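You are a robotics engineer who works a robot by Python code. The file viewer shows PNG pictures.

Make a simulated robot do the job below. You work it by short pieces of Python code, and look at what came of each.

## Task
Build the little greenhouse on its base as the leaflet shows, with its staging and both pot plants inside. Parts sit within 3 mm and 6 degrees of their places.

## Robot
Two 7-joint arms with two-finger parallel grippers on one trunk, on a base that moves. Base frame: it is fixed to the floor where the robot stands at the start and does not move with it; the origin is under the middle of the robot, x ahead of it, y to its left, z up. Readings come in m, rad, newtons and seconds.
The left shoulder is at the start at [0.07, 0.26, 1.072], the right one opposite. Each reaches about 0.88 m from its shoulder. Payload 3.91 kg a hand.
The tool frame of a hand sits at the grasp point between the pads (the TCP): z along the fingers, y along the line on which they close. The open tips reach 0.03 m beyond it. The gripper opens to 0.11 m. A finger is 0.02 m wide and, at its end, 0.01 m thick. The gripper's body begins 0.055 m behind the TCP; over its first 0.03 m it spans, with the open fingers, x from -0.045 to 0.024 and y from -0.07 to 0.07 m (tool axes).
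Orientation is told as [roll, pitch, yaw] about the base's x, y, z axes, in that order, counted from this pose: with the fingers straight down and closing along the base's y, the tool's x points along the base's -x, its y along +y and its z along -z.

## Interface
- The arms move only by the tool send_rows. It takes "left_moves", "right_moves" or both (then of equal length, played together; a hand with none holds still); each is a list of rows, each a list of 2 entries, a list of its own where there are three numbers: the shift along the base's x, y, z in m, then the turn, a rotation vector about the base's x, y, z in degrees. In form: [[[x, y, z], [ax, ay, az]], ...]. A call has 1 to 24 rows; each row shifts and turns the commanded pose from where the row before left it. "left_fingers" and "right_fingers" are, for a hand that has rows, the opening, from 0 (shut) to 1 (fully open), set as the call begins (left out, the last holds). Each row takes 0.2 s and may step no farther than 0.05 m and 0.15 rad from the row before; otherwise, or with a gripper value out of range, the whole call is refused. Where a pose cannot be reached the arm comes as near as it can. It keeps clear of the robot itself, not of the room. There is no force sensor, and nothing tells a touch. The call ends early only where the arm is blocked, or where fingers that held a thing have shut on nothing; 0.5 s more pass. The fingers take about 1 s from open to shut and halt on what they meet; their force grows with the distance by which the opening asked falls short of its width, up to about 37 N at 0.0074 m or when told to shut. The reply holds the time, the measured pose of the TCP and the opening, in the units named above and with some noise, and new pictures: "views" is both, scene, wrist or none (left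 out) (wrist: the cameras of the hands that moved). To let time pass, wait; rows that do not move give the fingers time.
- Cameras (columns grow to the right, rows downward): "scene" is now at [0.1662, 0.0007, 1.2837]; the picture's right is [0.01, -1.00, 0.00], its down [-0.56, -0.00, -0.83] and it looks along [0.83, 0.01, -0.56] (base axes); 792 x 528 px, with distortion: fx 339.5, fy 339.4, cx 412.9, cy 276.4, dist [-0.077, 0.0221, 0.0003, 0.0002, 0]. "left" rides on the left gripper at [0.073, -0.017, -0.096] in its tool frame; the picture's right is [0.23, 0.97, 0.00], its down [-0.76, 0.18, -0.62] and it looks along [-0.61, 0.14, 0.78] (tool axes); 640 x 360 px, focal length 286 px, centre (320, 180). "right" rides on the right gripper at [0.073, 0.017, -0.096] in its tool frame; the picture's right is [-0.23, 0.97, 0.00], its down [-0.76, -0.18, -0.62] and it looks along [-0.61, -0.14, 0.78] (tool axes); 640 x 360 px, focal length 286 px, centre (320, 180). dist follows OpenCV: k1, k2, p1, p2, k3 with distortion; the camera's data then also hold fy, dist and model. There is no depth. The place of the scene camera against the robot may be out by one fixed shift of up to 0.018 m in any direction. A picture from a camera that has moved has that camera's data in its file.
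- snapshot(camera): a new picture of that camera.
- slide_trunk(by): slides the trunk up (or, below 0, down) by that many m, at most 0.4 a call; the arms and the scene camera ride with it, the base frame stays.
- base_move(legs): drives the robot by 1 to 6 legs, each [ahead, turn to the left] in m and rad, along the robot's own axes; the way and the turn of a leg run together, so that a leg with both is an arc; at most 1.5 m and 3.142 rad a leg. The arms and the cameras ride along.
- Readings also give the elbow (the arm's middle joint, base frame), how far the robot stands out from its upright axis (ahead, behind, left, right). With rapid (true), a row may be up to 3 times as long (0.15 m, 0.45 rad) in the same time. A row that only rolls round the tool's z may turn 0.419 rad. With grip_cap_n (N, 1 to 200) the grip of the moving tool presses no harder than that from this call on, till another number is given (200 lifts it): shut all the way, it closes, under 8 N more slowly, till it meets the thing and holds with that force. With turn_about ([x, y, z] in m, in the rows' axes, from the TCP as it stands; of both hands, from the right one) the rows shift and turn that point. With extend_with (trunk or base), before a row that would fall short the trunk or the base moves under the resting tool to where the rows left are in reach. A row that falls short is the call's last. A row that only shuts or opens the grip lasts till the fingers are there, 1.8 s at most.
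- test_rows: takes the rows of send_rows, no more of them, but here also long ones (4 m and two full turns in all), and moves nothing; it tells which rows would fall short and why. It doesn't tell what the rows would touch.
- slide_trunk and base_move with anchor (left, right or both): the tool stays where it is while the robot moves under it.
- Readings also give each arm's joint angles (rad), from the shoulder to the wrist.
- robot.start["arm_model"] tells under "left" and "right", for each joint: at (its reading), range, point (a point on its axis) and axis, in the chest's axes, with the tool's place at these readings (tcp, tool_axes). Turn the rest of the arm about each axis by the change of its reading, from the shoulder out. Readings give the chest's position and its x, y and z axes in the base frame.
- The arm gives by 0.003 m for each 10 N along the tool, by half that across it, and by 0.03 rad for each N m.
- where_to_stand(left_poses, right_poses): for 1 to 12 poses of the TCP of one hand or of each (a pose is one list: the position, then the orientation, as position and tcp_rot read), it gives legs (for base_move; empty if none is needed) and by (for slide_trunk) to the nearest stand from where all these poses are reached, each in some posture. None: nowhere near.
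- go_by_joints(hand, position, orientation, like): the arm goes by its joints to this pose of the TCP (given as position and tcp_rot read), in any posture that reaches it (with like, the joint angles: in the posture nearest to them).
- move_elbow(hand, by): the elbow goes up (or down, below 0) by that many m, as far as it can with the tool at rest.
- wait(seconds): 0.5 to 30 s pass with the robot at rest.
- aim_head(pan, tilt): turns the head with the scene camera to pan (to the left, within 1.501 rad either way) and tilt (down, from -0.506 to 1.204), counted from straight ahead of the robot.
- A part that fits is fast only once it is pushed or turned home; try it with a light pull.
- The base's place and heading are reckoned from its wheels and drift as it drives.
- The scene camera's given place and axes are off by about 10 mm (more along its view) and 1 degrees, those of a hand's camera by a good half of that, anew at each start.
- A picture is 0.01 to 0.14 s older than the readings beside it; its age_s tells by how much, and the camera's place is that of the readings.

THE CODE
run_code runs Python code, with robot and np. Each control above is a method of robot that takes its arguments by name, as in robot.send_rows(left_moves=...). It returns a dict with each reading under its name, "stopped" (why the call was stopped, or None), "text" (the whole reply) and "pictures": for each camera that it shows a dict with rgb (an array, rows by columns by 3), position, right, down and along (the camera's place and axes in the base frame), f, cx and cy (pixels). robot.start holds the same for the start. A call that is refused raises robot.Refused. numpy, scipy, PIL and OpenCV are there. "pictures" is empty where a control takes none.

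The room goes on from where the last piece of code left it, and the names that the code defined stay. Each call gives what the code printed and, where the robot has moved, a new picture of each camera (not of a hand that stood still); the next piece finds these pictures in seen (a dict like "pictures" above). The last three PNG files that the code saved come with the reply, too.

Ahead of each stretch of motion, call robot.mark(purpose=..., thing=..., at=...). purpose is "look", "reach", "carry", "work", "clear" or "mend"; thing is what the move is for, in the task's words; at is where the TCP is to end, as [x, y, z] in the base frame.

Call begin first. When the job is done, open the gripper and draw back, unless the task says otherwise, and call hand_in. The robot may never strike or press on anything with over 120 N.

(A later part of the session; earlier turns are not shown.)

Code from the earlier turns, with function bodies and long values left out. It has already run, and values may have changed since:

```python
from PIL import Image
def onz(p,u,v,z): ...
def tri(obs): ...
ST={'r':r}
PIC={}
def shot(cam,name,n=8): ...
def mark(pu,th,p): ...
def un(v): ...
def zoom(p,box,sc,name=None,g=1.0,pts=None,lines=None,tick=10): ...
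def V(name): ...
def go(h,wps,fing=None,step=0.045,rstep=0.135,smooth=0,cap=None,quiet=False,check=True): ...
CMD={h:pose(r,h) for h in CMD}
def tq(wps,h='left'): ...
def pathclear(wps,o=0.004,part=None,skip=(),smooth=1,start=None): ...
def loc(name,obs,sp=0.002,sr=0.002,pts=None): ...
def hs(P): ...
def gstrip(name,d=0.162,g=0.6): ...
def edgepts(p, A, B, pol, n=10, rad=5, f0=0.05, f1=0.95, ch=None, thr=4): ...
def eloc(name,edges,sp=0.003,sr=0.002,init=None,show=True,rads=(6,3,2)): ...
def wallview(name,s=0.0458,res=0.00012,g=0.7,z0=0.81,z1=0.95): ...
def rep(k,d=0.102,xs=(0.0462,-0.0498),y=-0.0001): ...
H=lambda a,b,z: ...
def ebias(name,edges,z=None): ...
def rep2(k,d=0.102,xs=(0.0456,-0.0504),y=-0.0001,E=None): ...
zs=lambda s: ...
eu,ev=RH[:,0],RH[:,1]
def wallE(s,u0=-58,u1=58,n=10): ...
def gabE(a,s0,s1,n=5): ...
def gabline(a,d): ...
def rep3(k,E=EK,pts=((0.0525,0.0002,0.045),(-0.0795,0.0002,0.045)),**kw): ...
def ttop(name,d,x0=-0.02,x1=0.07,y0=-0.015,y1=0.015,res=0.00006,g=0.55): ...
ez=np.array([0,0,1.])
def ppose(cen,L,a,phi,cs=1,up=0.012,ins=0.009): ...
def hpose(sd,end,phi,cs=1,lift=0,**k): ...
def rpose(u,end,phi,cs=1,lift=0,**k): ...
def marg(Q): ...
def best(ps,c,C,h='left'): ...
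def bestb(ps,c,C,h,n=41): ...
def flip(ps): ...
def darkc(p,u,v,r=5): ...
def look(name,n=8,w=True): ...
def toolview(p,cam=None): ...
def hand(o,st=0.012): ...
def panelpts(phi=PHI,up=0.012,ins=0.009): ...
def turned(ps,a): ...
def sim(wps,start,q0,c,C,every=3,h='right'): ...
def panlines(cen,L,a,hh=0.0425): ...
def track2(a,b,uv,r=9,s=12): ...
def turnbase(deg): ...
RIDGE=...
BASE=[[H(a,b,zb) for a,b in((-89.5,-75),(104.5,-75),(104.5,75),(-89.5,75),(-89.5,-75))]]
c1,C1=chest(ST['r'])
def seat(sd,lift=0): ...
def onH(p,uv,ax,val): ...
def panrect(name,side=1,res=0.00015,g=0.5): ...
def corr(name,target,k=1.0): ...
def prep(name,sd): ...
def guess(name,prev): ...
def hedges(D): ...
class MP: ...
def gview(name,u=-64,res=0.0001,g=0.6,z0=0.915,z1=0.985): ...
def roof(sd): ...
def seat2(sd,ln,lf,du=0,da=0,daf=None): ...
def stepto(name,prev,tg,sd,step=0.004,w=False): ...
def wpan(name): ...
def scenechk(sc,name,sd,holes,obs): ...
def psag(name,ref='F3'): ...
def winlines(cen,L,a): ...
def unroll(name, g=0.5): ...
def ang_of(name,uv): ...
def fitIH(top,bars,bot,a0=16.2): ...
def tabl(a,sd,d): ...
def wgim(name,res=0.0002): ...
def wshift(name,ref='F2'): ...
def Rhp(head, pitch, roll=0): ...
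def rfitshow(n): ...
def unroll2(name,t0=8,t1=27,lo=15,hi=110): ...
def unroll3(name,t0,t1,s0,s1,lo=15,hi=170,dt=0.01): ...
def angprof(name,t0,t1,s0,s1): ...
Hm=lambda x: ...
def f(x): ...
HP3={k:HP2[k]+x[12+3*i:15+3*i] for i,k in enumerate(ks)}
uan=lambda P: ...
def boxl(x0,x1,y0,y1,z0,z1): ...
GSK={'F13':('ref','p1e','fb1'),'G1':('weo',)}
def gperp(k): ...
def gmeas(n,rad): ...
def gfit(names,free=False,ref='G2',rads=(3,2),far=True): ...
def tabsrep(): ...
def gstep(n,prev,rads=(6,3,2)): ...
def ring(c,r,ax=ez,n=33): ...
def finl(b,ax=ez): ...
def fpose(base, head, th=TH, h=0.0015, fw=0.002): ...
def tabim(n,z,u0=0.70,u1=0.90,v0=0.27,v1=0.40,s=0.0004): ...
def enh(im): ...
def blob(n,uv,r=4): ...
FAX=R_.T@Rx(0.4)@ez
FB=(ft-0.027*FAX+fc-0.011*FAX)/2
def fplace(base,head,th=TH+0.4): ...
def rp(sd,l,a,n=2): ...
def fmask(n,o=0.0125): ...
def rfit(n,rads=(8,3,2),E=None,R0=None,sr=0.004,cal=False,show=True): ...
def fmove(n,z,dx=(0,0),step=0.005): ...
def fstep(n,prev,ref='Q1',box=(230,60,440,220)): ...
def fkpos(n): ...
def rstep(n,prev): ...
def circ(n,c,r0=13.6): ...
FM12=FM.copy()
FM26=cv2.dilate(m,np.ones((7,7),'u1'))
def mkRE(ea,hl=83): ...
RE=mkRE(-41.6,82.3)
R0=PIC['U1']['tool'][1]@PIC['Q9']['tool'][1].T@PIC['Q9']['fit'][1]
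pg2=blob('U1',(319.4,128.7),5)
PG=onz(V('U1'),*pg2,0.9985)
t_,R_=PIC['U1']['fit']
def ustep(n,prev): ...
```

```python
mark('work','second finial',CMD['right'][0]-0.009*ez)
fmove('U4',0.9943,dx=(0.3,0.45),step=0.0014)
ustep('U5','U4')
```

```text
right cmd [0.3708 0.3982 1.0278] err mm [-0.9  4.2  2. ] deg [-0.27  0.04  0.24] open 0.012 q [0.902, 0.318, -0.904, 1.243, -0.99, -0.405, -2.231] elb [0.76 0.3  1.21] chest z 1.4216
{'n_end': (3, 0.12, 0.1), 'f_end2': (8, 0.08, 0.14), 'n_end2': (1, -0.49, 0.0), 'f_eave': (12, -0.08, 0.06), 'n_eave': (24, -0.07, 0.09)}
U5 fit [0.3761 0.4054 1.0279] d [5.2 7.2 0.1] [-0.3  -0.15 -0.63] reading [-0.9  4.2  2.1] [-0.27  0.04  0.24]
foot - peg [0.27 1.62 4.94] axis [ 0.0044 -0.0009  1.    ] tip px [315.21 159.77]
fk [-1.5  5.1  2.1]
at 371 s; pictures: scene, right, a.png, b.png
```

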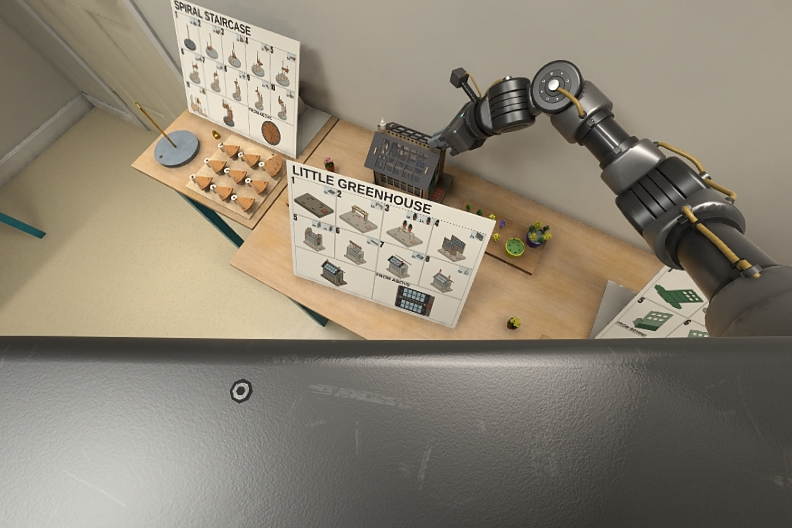

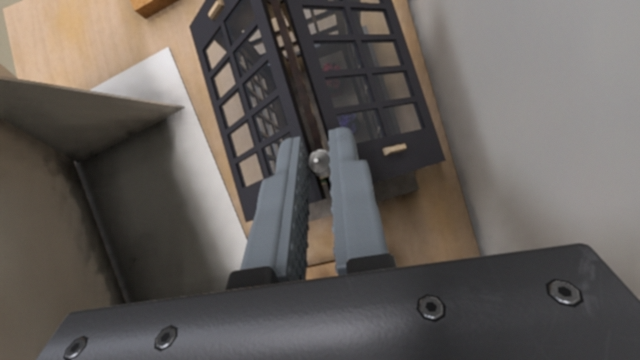

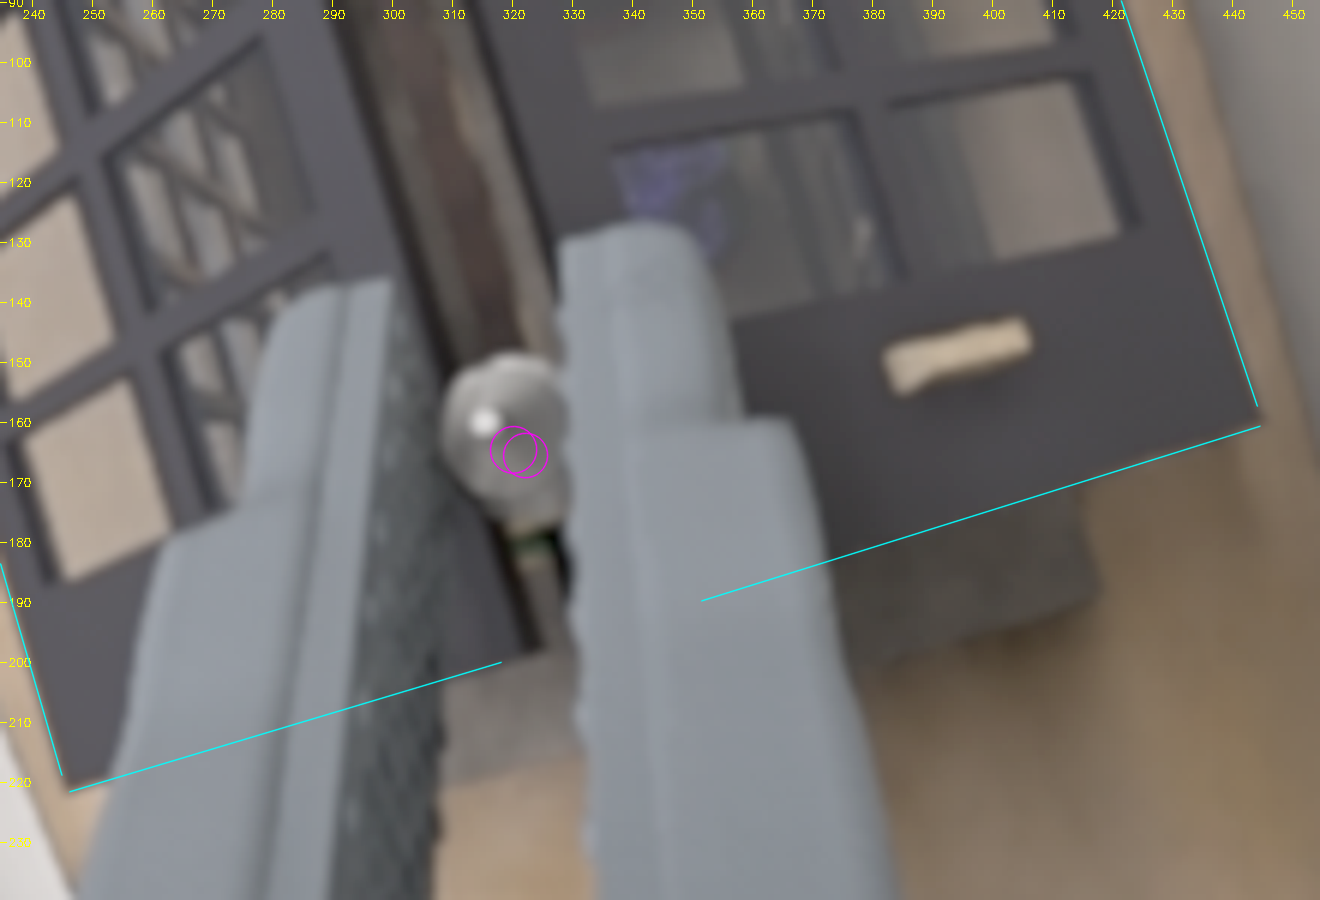

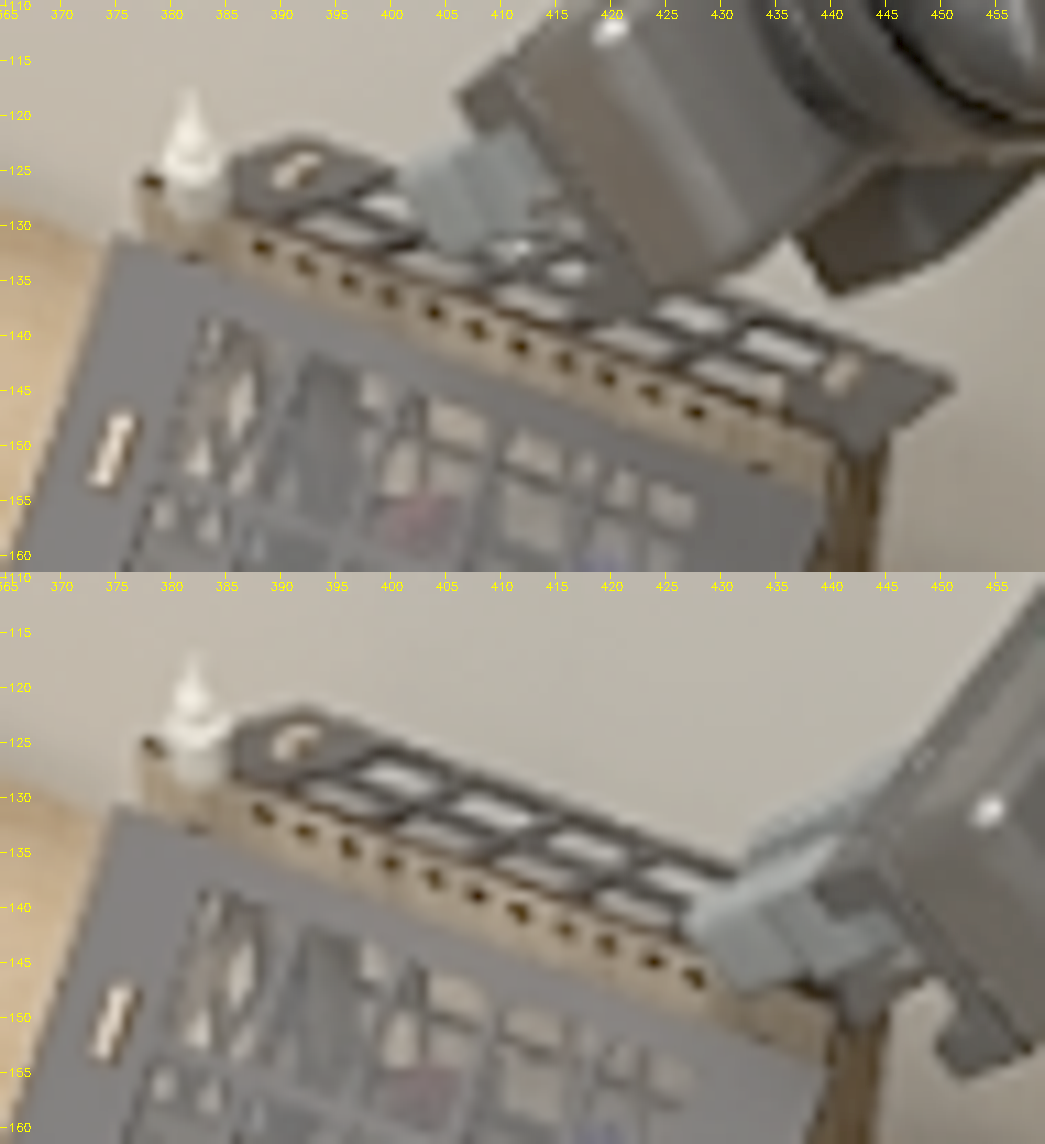

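```python
fmove('U5',0.9903,dx=(0.2,1.2),step=0.0016)
ustep('U6','U5')
```

```text
right cmd [0.3708 0.3977 1.0232] err mm [0.6 4.1 2.8] deg [-0.26  0.21  0.19] open 0.012 q [0.895, 0.319, -0.908, 1.237, -0.977, -0.401, -2.241] elb [0.76 0.3  1.21] chest z 1.4216
{'n_end': (3, 0.1, 0.06), 'f_end2': (11, 0.07, 0.12), 'n_end2': (3, -0.49, 0.26), 'f_eave': (11, 0.0, 0.06), 'n_eave': (24, -0.07, 0.1)}
U6 fit [0.3767 0.4041 1.0234] d [5.9 6.4 0.3] [-0.28  0.01 -0.62] reading [0.6 4.1 2.8] [-0.26  0.21  0.19]
foot - peg [0.75 0.41 0.53] axis [ 0.0072 -0.0012  1.    ] tip px [315.1  159.79]
fk [-0.6  4.8  2.1]
at 373 s; pictures: scene, right, a.png, b.png
```

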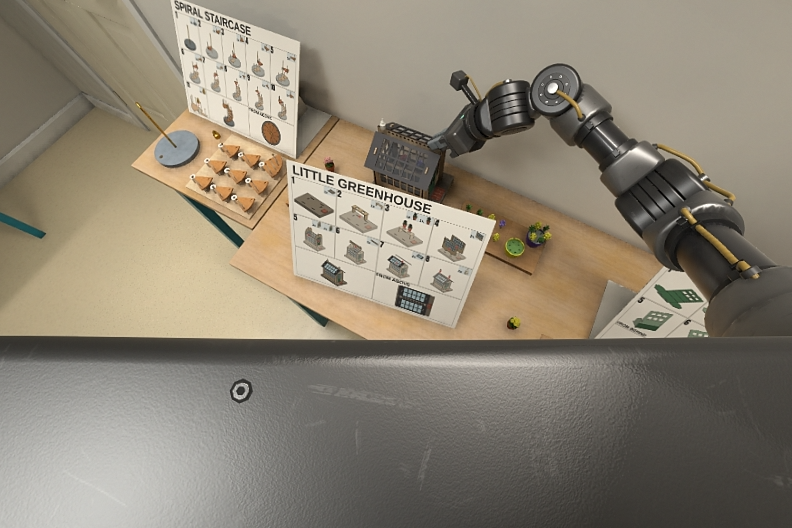

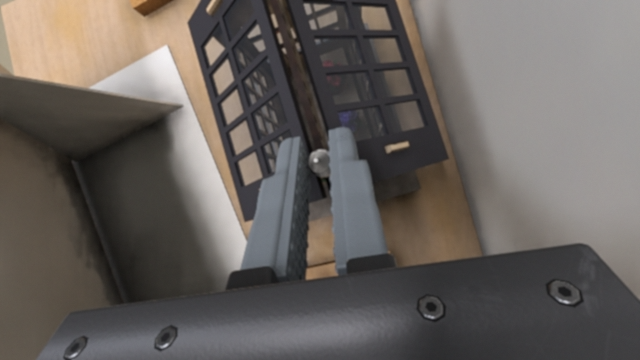

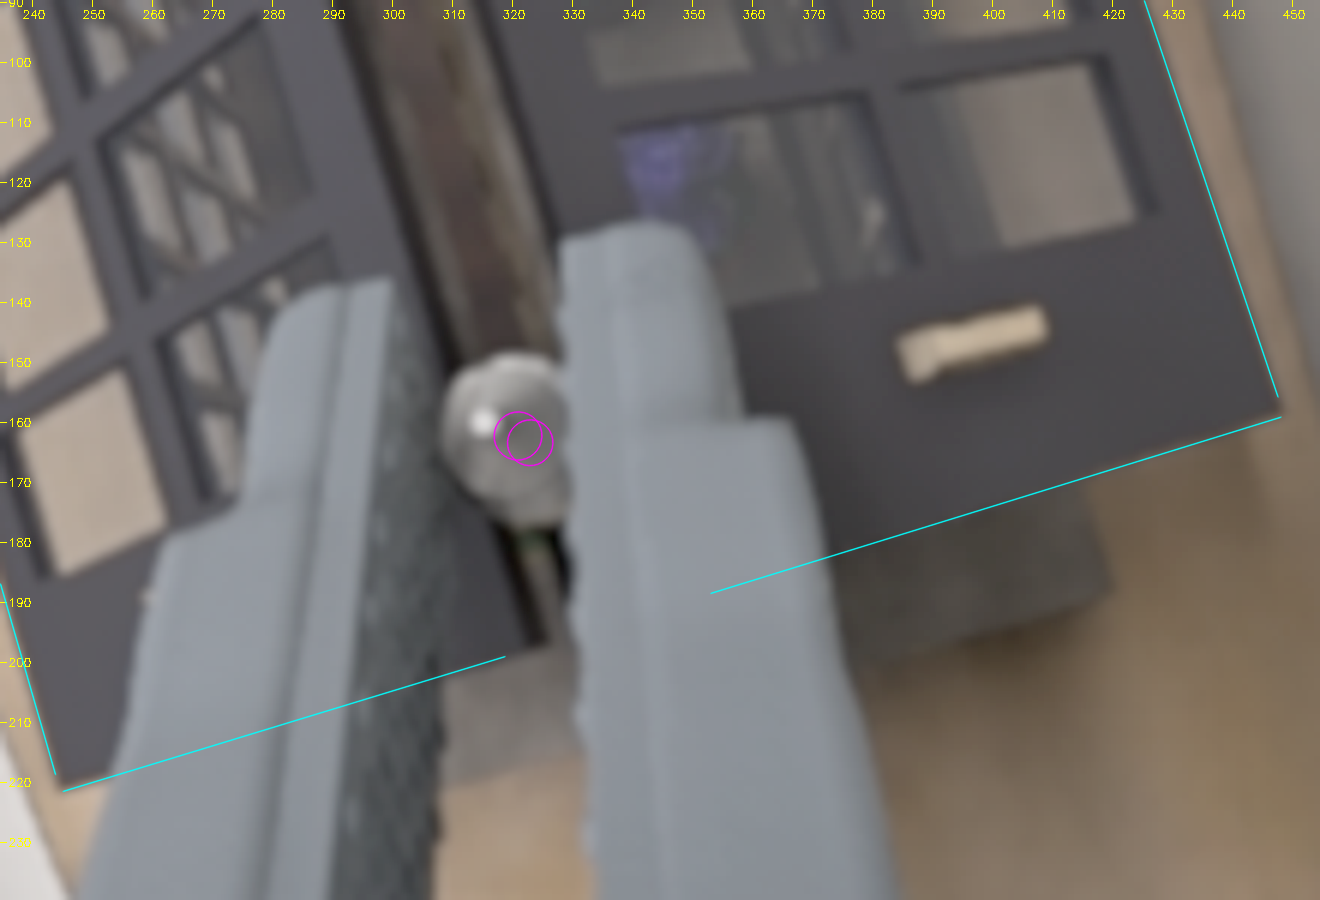

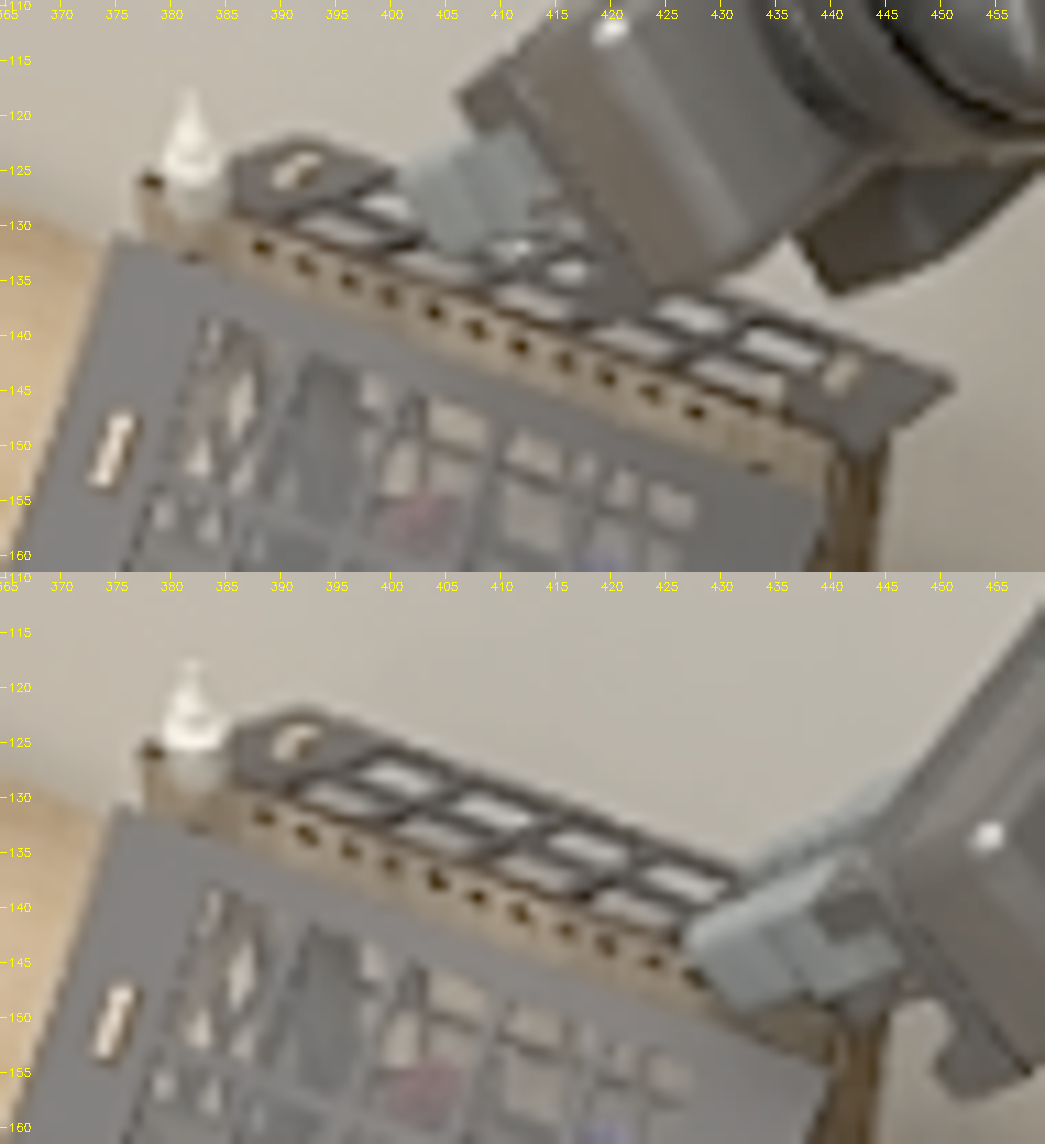

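```python
go('right',[(CMD['right'][0]-0.0002*eu+0.0002*ev-0.0025*ez,CMD['right'][1])],step=0.001)
ustep('U7','U6')
```

```text
right cmd [0.3706 0.3979 1.0207] err mm [0.6 3.9 5.2] deg [-0.24  0.39  0.3 ] open 0.012 q [0.894, 0.319, -0.908, 1.239, -0.974, -0.401, -2.243] elb [0.75 0.3  1.21] chest z 1.4219
{'n_end': (3, 0.08, 0.06), 'f_end2': (11, 0.1, 0.14), 'n_end2': (3, -0.5, 0.26), 'f_eave': (11, -0.04, 0.07), 'n_eave': (24, -0.07, 0.11)}
U7 fit [0.3768 0.4043 1.0233] d [6.2 6.3 2.6] [-0.27  0.18 -0.63] reading [1.1 4.  5.2] [-0.24  0.39  0.3 ]
foot - peg [0.77 0.53 0.42] axis [ 0.0101 -0.0014  0.9999] tip px [315.23 159.74]
fk [0.2 3.7 5.5]
at 374 s; pictures: scene, a.png, b.png
```

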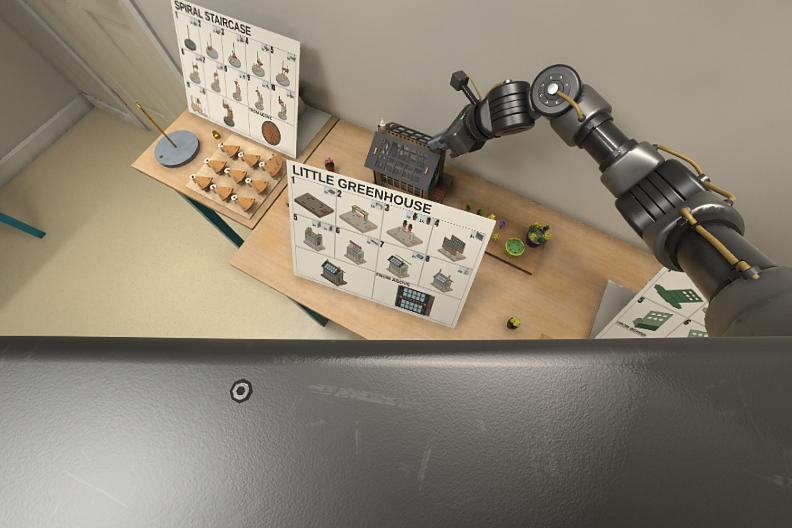

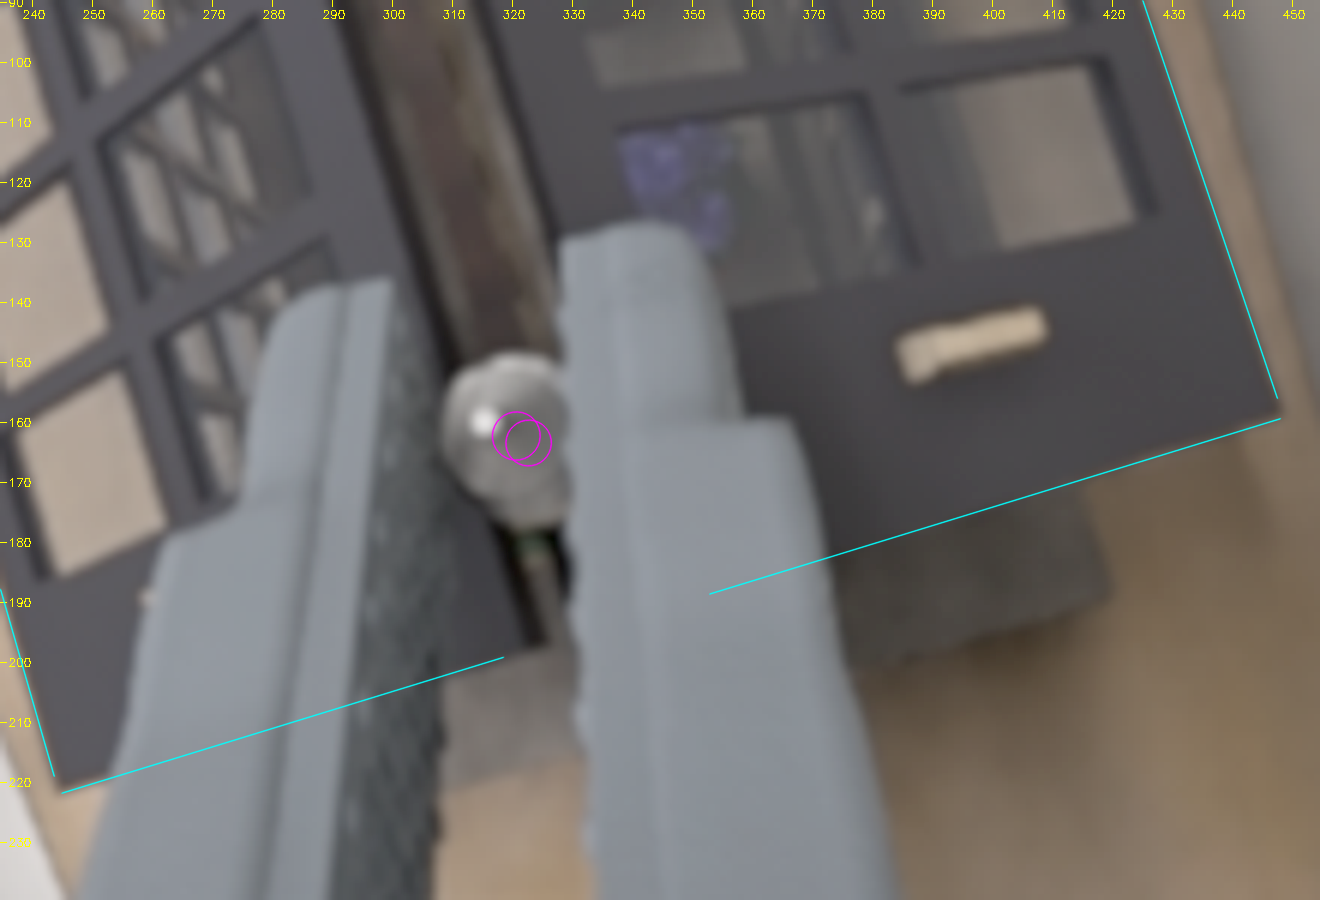

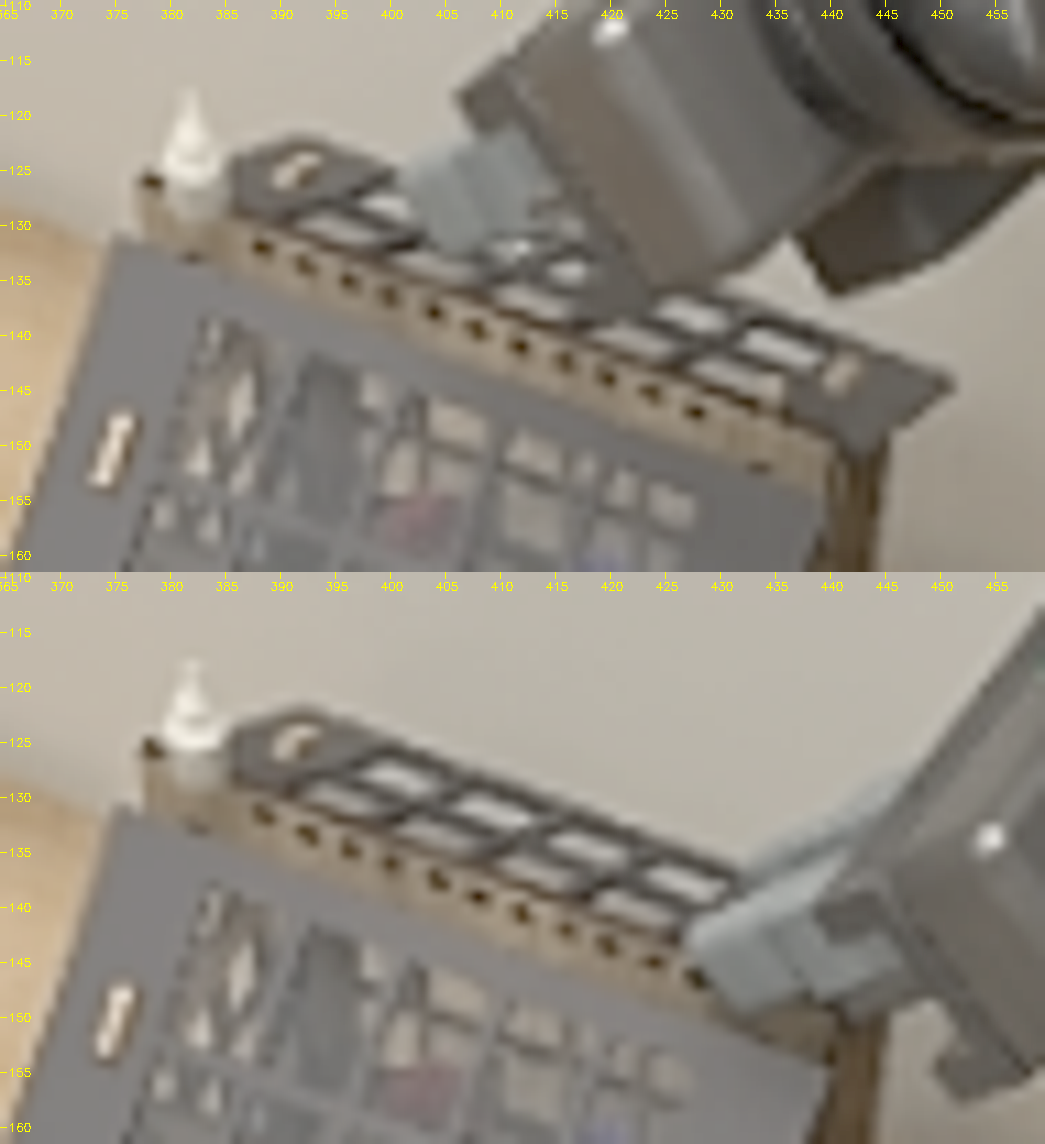

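```python
p0,R0_=CMD['right'];back=-un(R0_[:,2]*[1,1,0])
wG=[(p0+0.022*ez+0.012*back,R0_),(p0+0.04*ez+0.055*back,R0_)]
mark('clear','second finial',wG[-1][0])
go('right',[(p0+0.0028*ez,R0_)],step=0.002)
go('right',[CMD['right']],fing=0.04)
look('U8',12,w=False);guess('U8','U6')
go('right',wG,step=0.018,smooth=1)
look('U9',16,w=False);guess('U9','U6');sc=shot('scene','scU9',16)
Image.fromarray(np.hstack([zoom(PIC['U8'],(270,110,370,220),6,None,0.7),zoom(PIC['U9'],(250,30,350,140),6,None,0.7)])).save('a.png')
zoom(sc,(355,100,460,200),10,'b.png',0.7)
wH=[((0.50,0.385,1.05),Rhp(176,12))]
qe=sim(wH,CMD['right'],ST['r']['right_joint angles'],c1,C1,every=2);print(tq(wH,'right'));pathclear(wH,0.09)
```

```text
right cmd [0.3706 0.3979 1.0235] err mm [0.7 4.3 2.7] deg [-0.37 -0.07  0.32] open 0.012 q [0.897, 0.318, -0.909, 1.236, -0.981, -0.401, -2.239] elb [0.76 0.3  1.21] chest z 1.4218
right cmd [0.3706 0.3979 1.0235] err mm [0.4 4.1 2.5] deg [-0.32 -0.07  0.28] open 0.0399 q [0.897, 0.318, -0.909, 1.237, -0.981, -0.403, -2.238] elb [0.76 0.3  1.21] chest z 1.4227
right cmd [0.4254 0.3933 1.0607] err mm [3.  3.7 2.2] deg [-0.3   0.22  0.22] open 0.0399 q [0.862, 0.457, -0.824, 1.489, -1.122, -0.422, -2.094] elb [0.81 0.3  1.21] chest z 1.4231
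worst 0.0 5
[ 0.75  0.52 -0.77  1.58 -0.98 -0.36 -2.18] elb [0.85 0.29 1.19] wr [0.58 0.38 1.19] clr [0.104]
[ 0.54  0.61 -0.67  1.63 -0.73 -0.13 -2.38] elb [0.9  0.25 1.16] wr [0.64 0.38 1.14] clr [0.082]
[ 0.37  0.63 -0.58  1.58 -0.56  0.18 -2.53] elb [0.93 0.21 1.14] wr [0.69 0.37 1.09] clr [0.054]
[ 0.37  0.63 -0.58  1.58 -0.56  0.18 -2.53] elb [0.93 0.21 1.14] wr [0.69 0.37 1.09] clr [0.054]
ok
  clear hridge 59.9 at [0.431 0.393 1.06 ]
  clear roofA 61.2 at [0.431 0.393 1.06 ]
  clear wall 73.4 at [0.431 0.393 1.06 ]
  clear roofB 78.6 at [0.431 0.393 1.06 ]
at 377 s; pictures: scene, right, a.png, b.png
```

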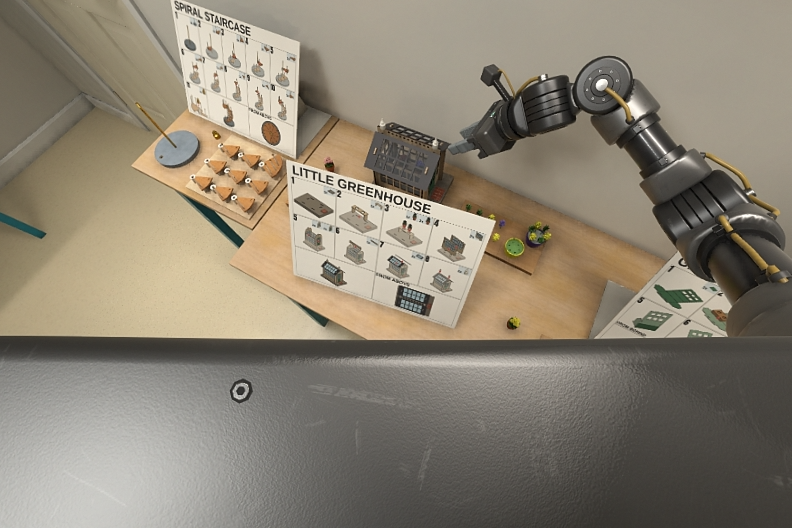

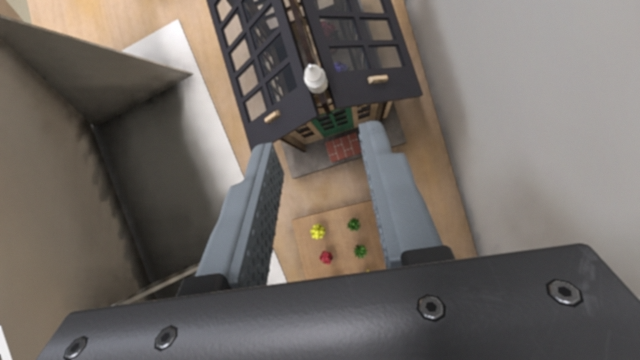

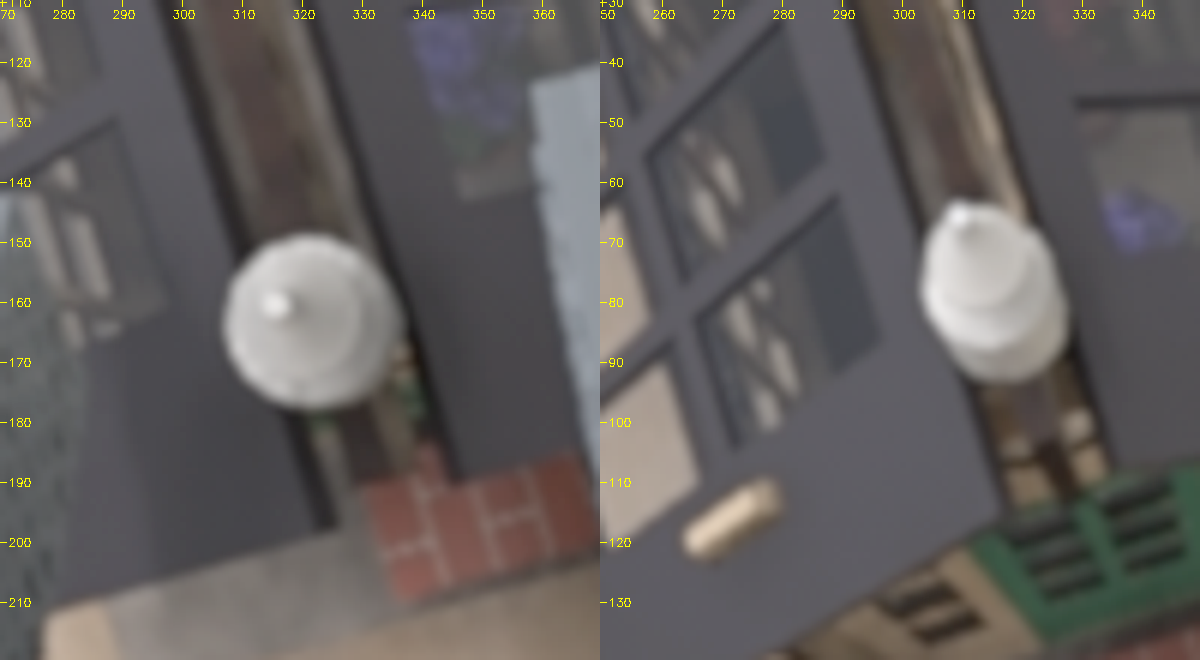

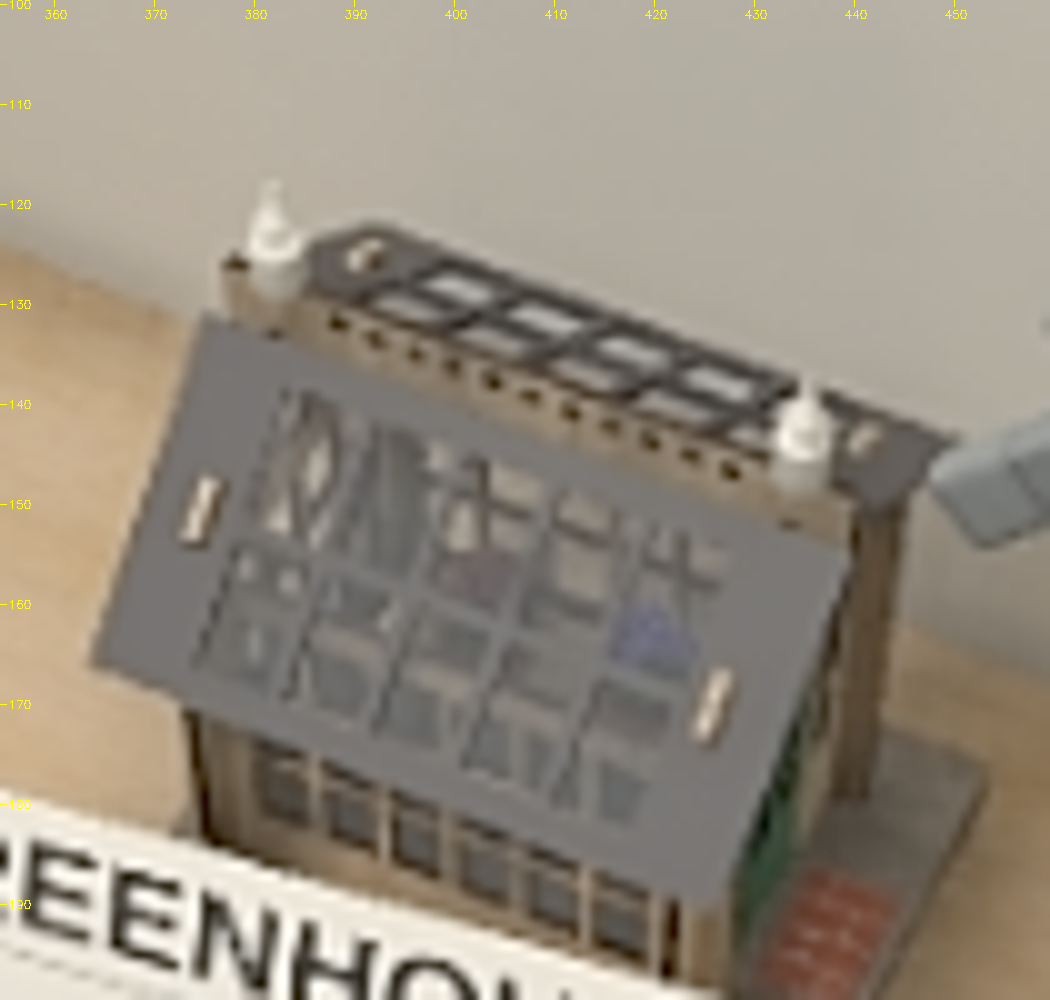

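```python
wH=[((0.50,0.385,1.035),Rhp(176,10))]
mark('clear','greenhouse',wH[0][0])
go('right',wH,fing=0.085,rstep=0.1)
look('Z1',32);guess('Z1','U6');sc=shot('scene','scZ1',24)
zoom(PIC['Z1'],(200,0,440,230),5,'a.png',0.7,tick=20)
zoom(sc,(355,100,465,210),9,'b.png',0.7)
```

```text
right cmd [0.5   0.385 1.035] err mm [1.1 3.4 2.4] deg [-0.08  0.22  0.34] open 0.0847 q [0.363, 0.607, -0.571, 1.504, -0.56, 0.255, -2.583] elb [0.93 0.2  1.13] chest z 1.4223
at 380 s; pictures: scene, right, a.png, b.png
```

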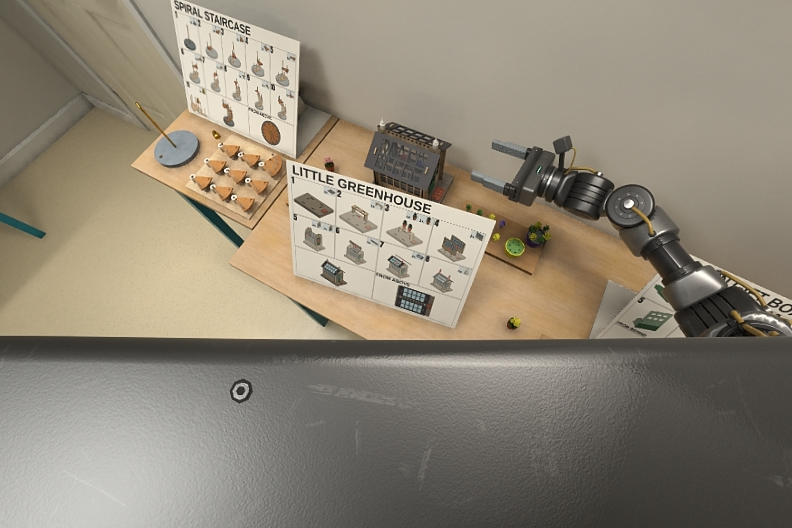

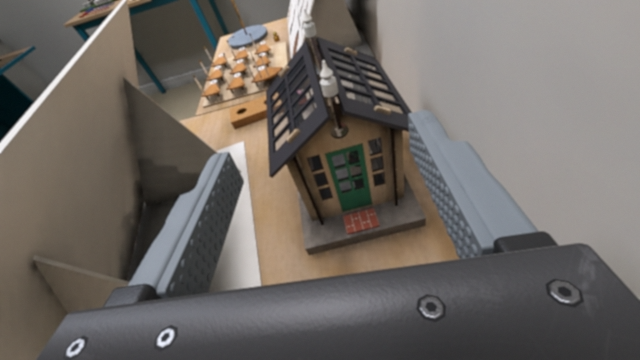

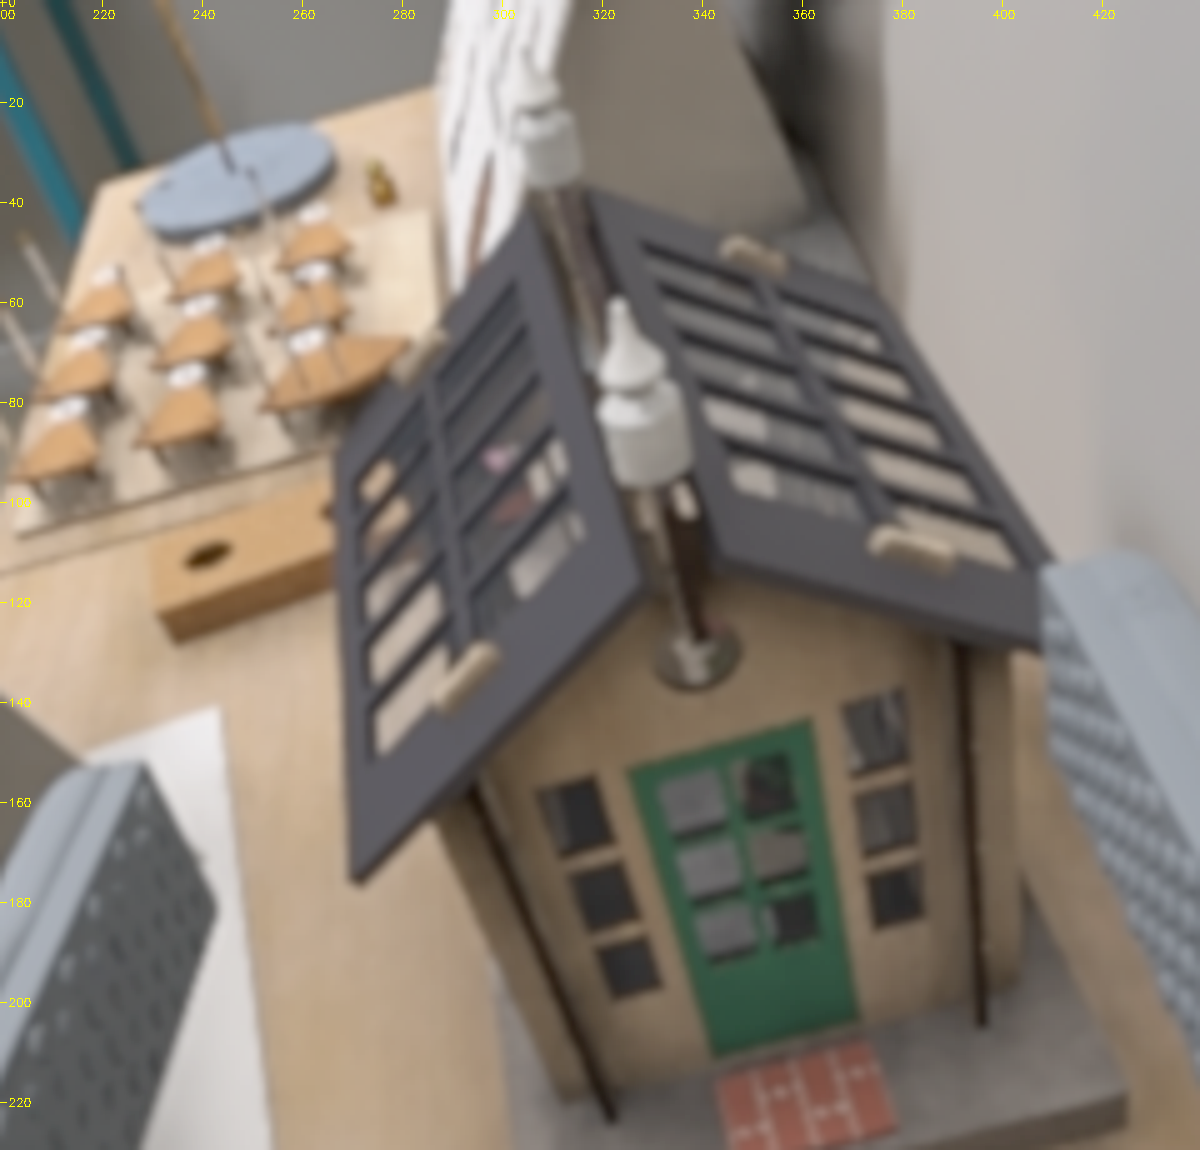

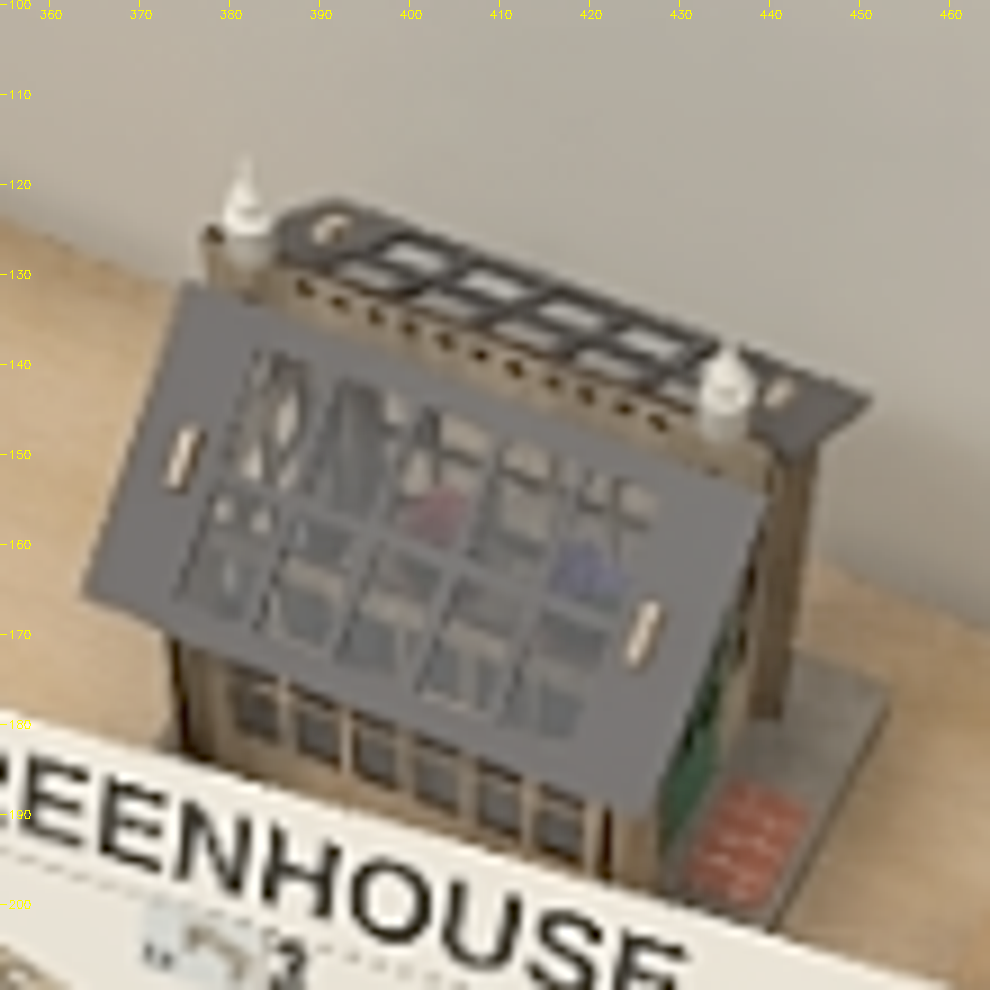

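```python
P_=dict(HP3);P_.update(k1=Hm((74.6,-20.2,820.9)),k2=Hm((74.6,19.6,820.9)))
loc('Z1',dict(dn=(324.3,153.3),df=(361.8,142.8),dbn=(342.5,211.2),dbf=(371.3,202.8),k1=(342.4,215.6),k2=(372.6,207.2),wA=(306.3,157.7),w3C=(332,196.6)),sp=0.01,sr=0.006,pts=P_)
GSK['Z1']=('ref','p1e','ren');gfit(['Z1'],far=False);rfitshow('Z1');v=V('Z1')
roofl=[np.array([rp(sd,l,a) for l,a in((-83,-42.5),(83,-42.5),(83,42.5),(-83,42.5),(-83,-42.5))]) for sd in(1,-1)]
zoom(v,(255,0,440,260),4.5,'a.png',0.7,lines=[roofl,finl(H(66,0,0.990))+finl(H(-66,0,0.990)),RIDGE,BASE],tick=20)
Image.fromarray(np.hstack([zoom(v,(290,0,330,50),14,None,1.6),zoom(v,(308,52,348,102),14,None,1.2)])).save('b.png')
print('base corners',hs(onz(v,305.5,248,0.8185)),hs(onz(v,425,218.3,0.8185)))
for n,c in(('U8',(315.5,160.2)),('U9',(309.6,65.5))):
    FM=FM26.copy();FM[120:,225:445]=1 if n=='U9' else FM[120:,225:445]
    R0=PIC[n]['tool'][1]@PIC['U1']['tool'][1].T@PIC['U1']['fit'][1];rfit(n,R0=R0,sr=0.002,show=False)
X,e=tri([(V('U8'),315.5,160.2),(V('U9'),309.6,65.5),(v,322.8,60.3)]);print('near finial tip',hs(X),e,'collar',hs(onz(V('U8'),321.5,163.2,1.001)))
FM=FM12
```

```text
Z1 off mm [8.71 5.02 1.17] deg [-0.21  0.02 -0.31] res [-0.1 -0.   0.   0.3 -0.8 -0.4  0.2  0.2  0.1 -0.1  0.3  0.3 -0.  -0.2
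  0.2 -0.1]
rms 0.81 {'Z1': 71} far res [ 0.1  0.   0.   0.  -0.1  0.4  0.5  0.7  0.5 -0.1 -0.1 -0.2  0.  -0.1]
Z1 fit [0.5087 0.3899 1.0352] d [8.7 4.9 0.2] [-0.26  0.26 -0.24] reading [1.2 3.4 2.4] [-0.11  0.16  0.34]
base corners [104.98 -74.16 818.5 ] [106.07  73.04 818.5 ]
near finial tip [  65.19    0.1  1018.86] [0.0004, 0.0005, 0.0002] collar [  65.6     0.13 1001.  ]
at 380 s; pictures: a.png, b.png
```

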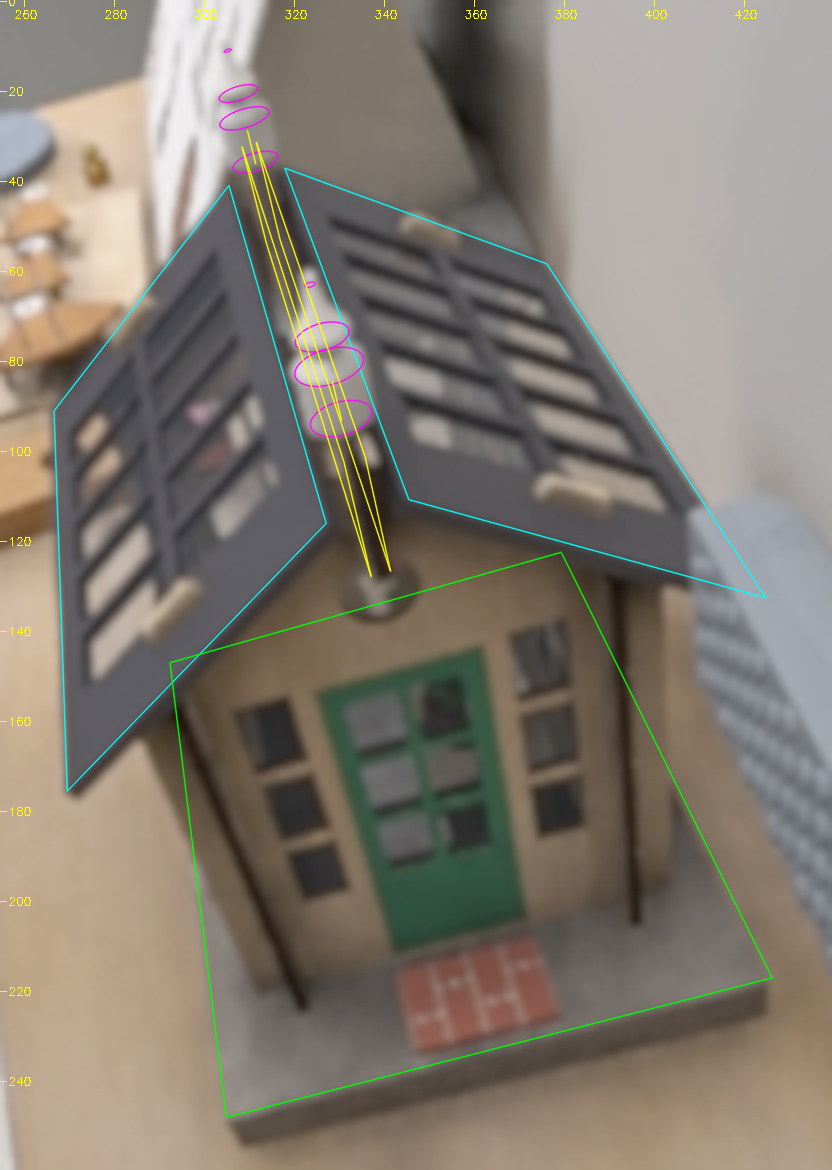

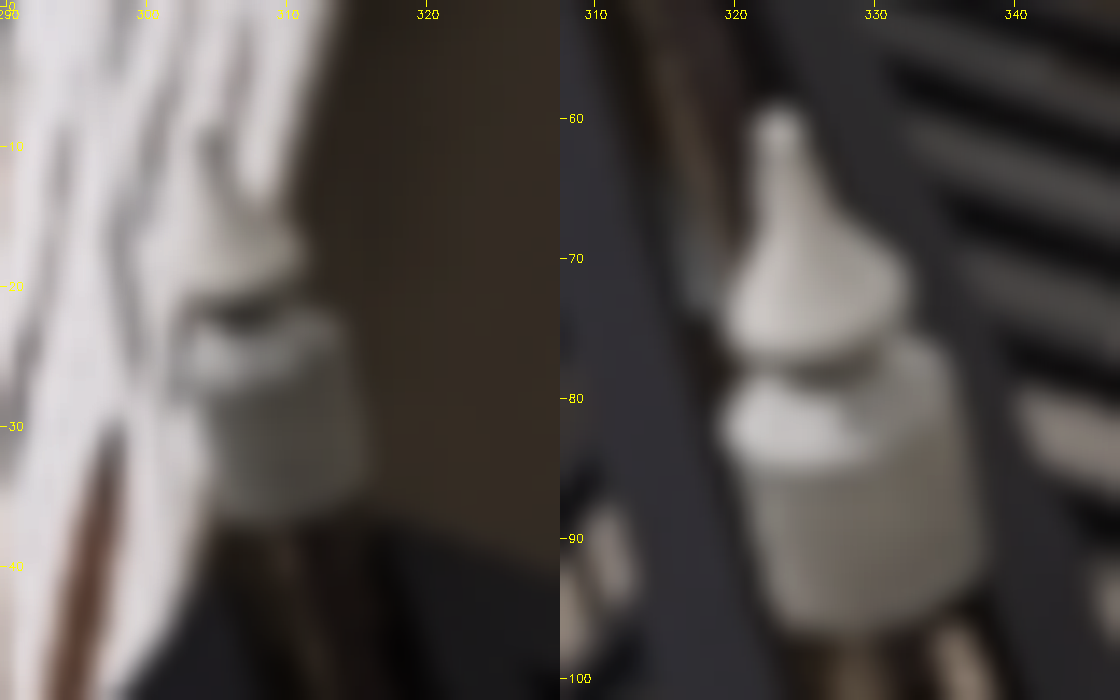

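Request:
hand_in()

```text
Handed in.
```

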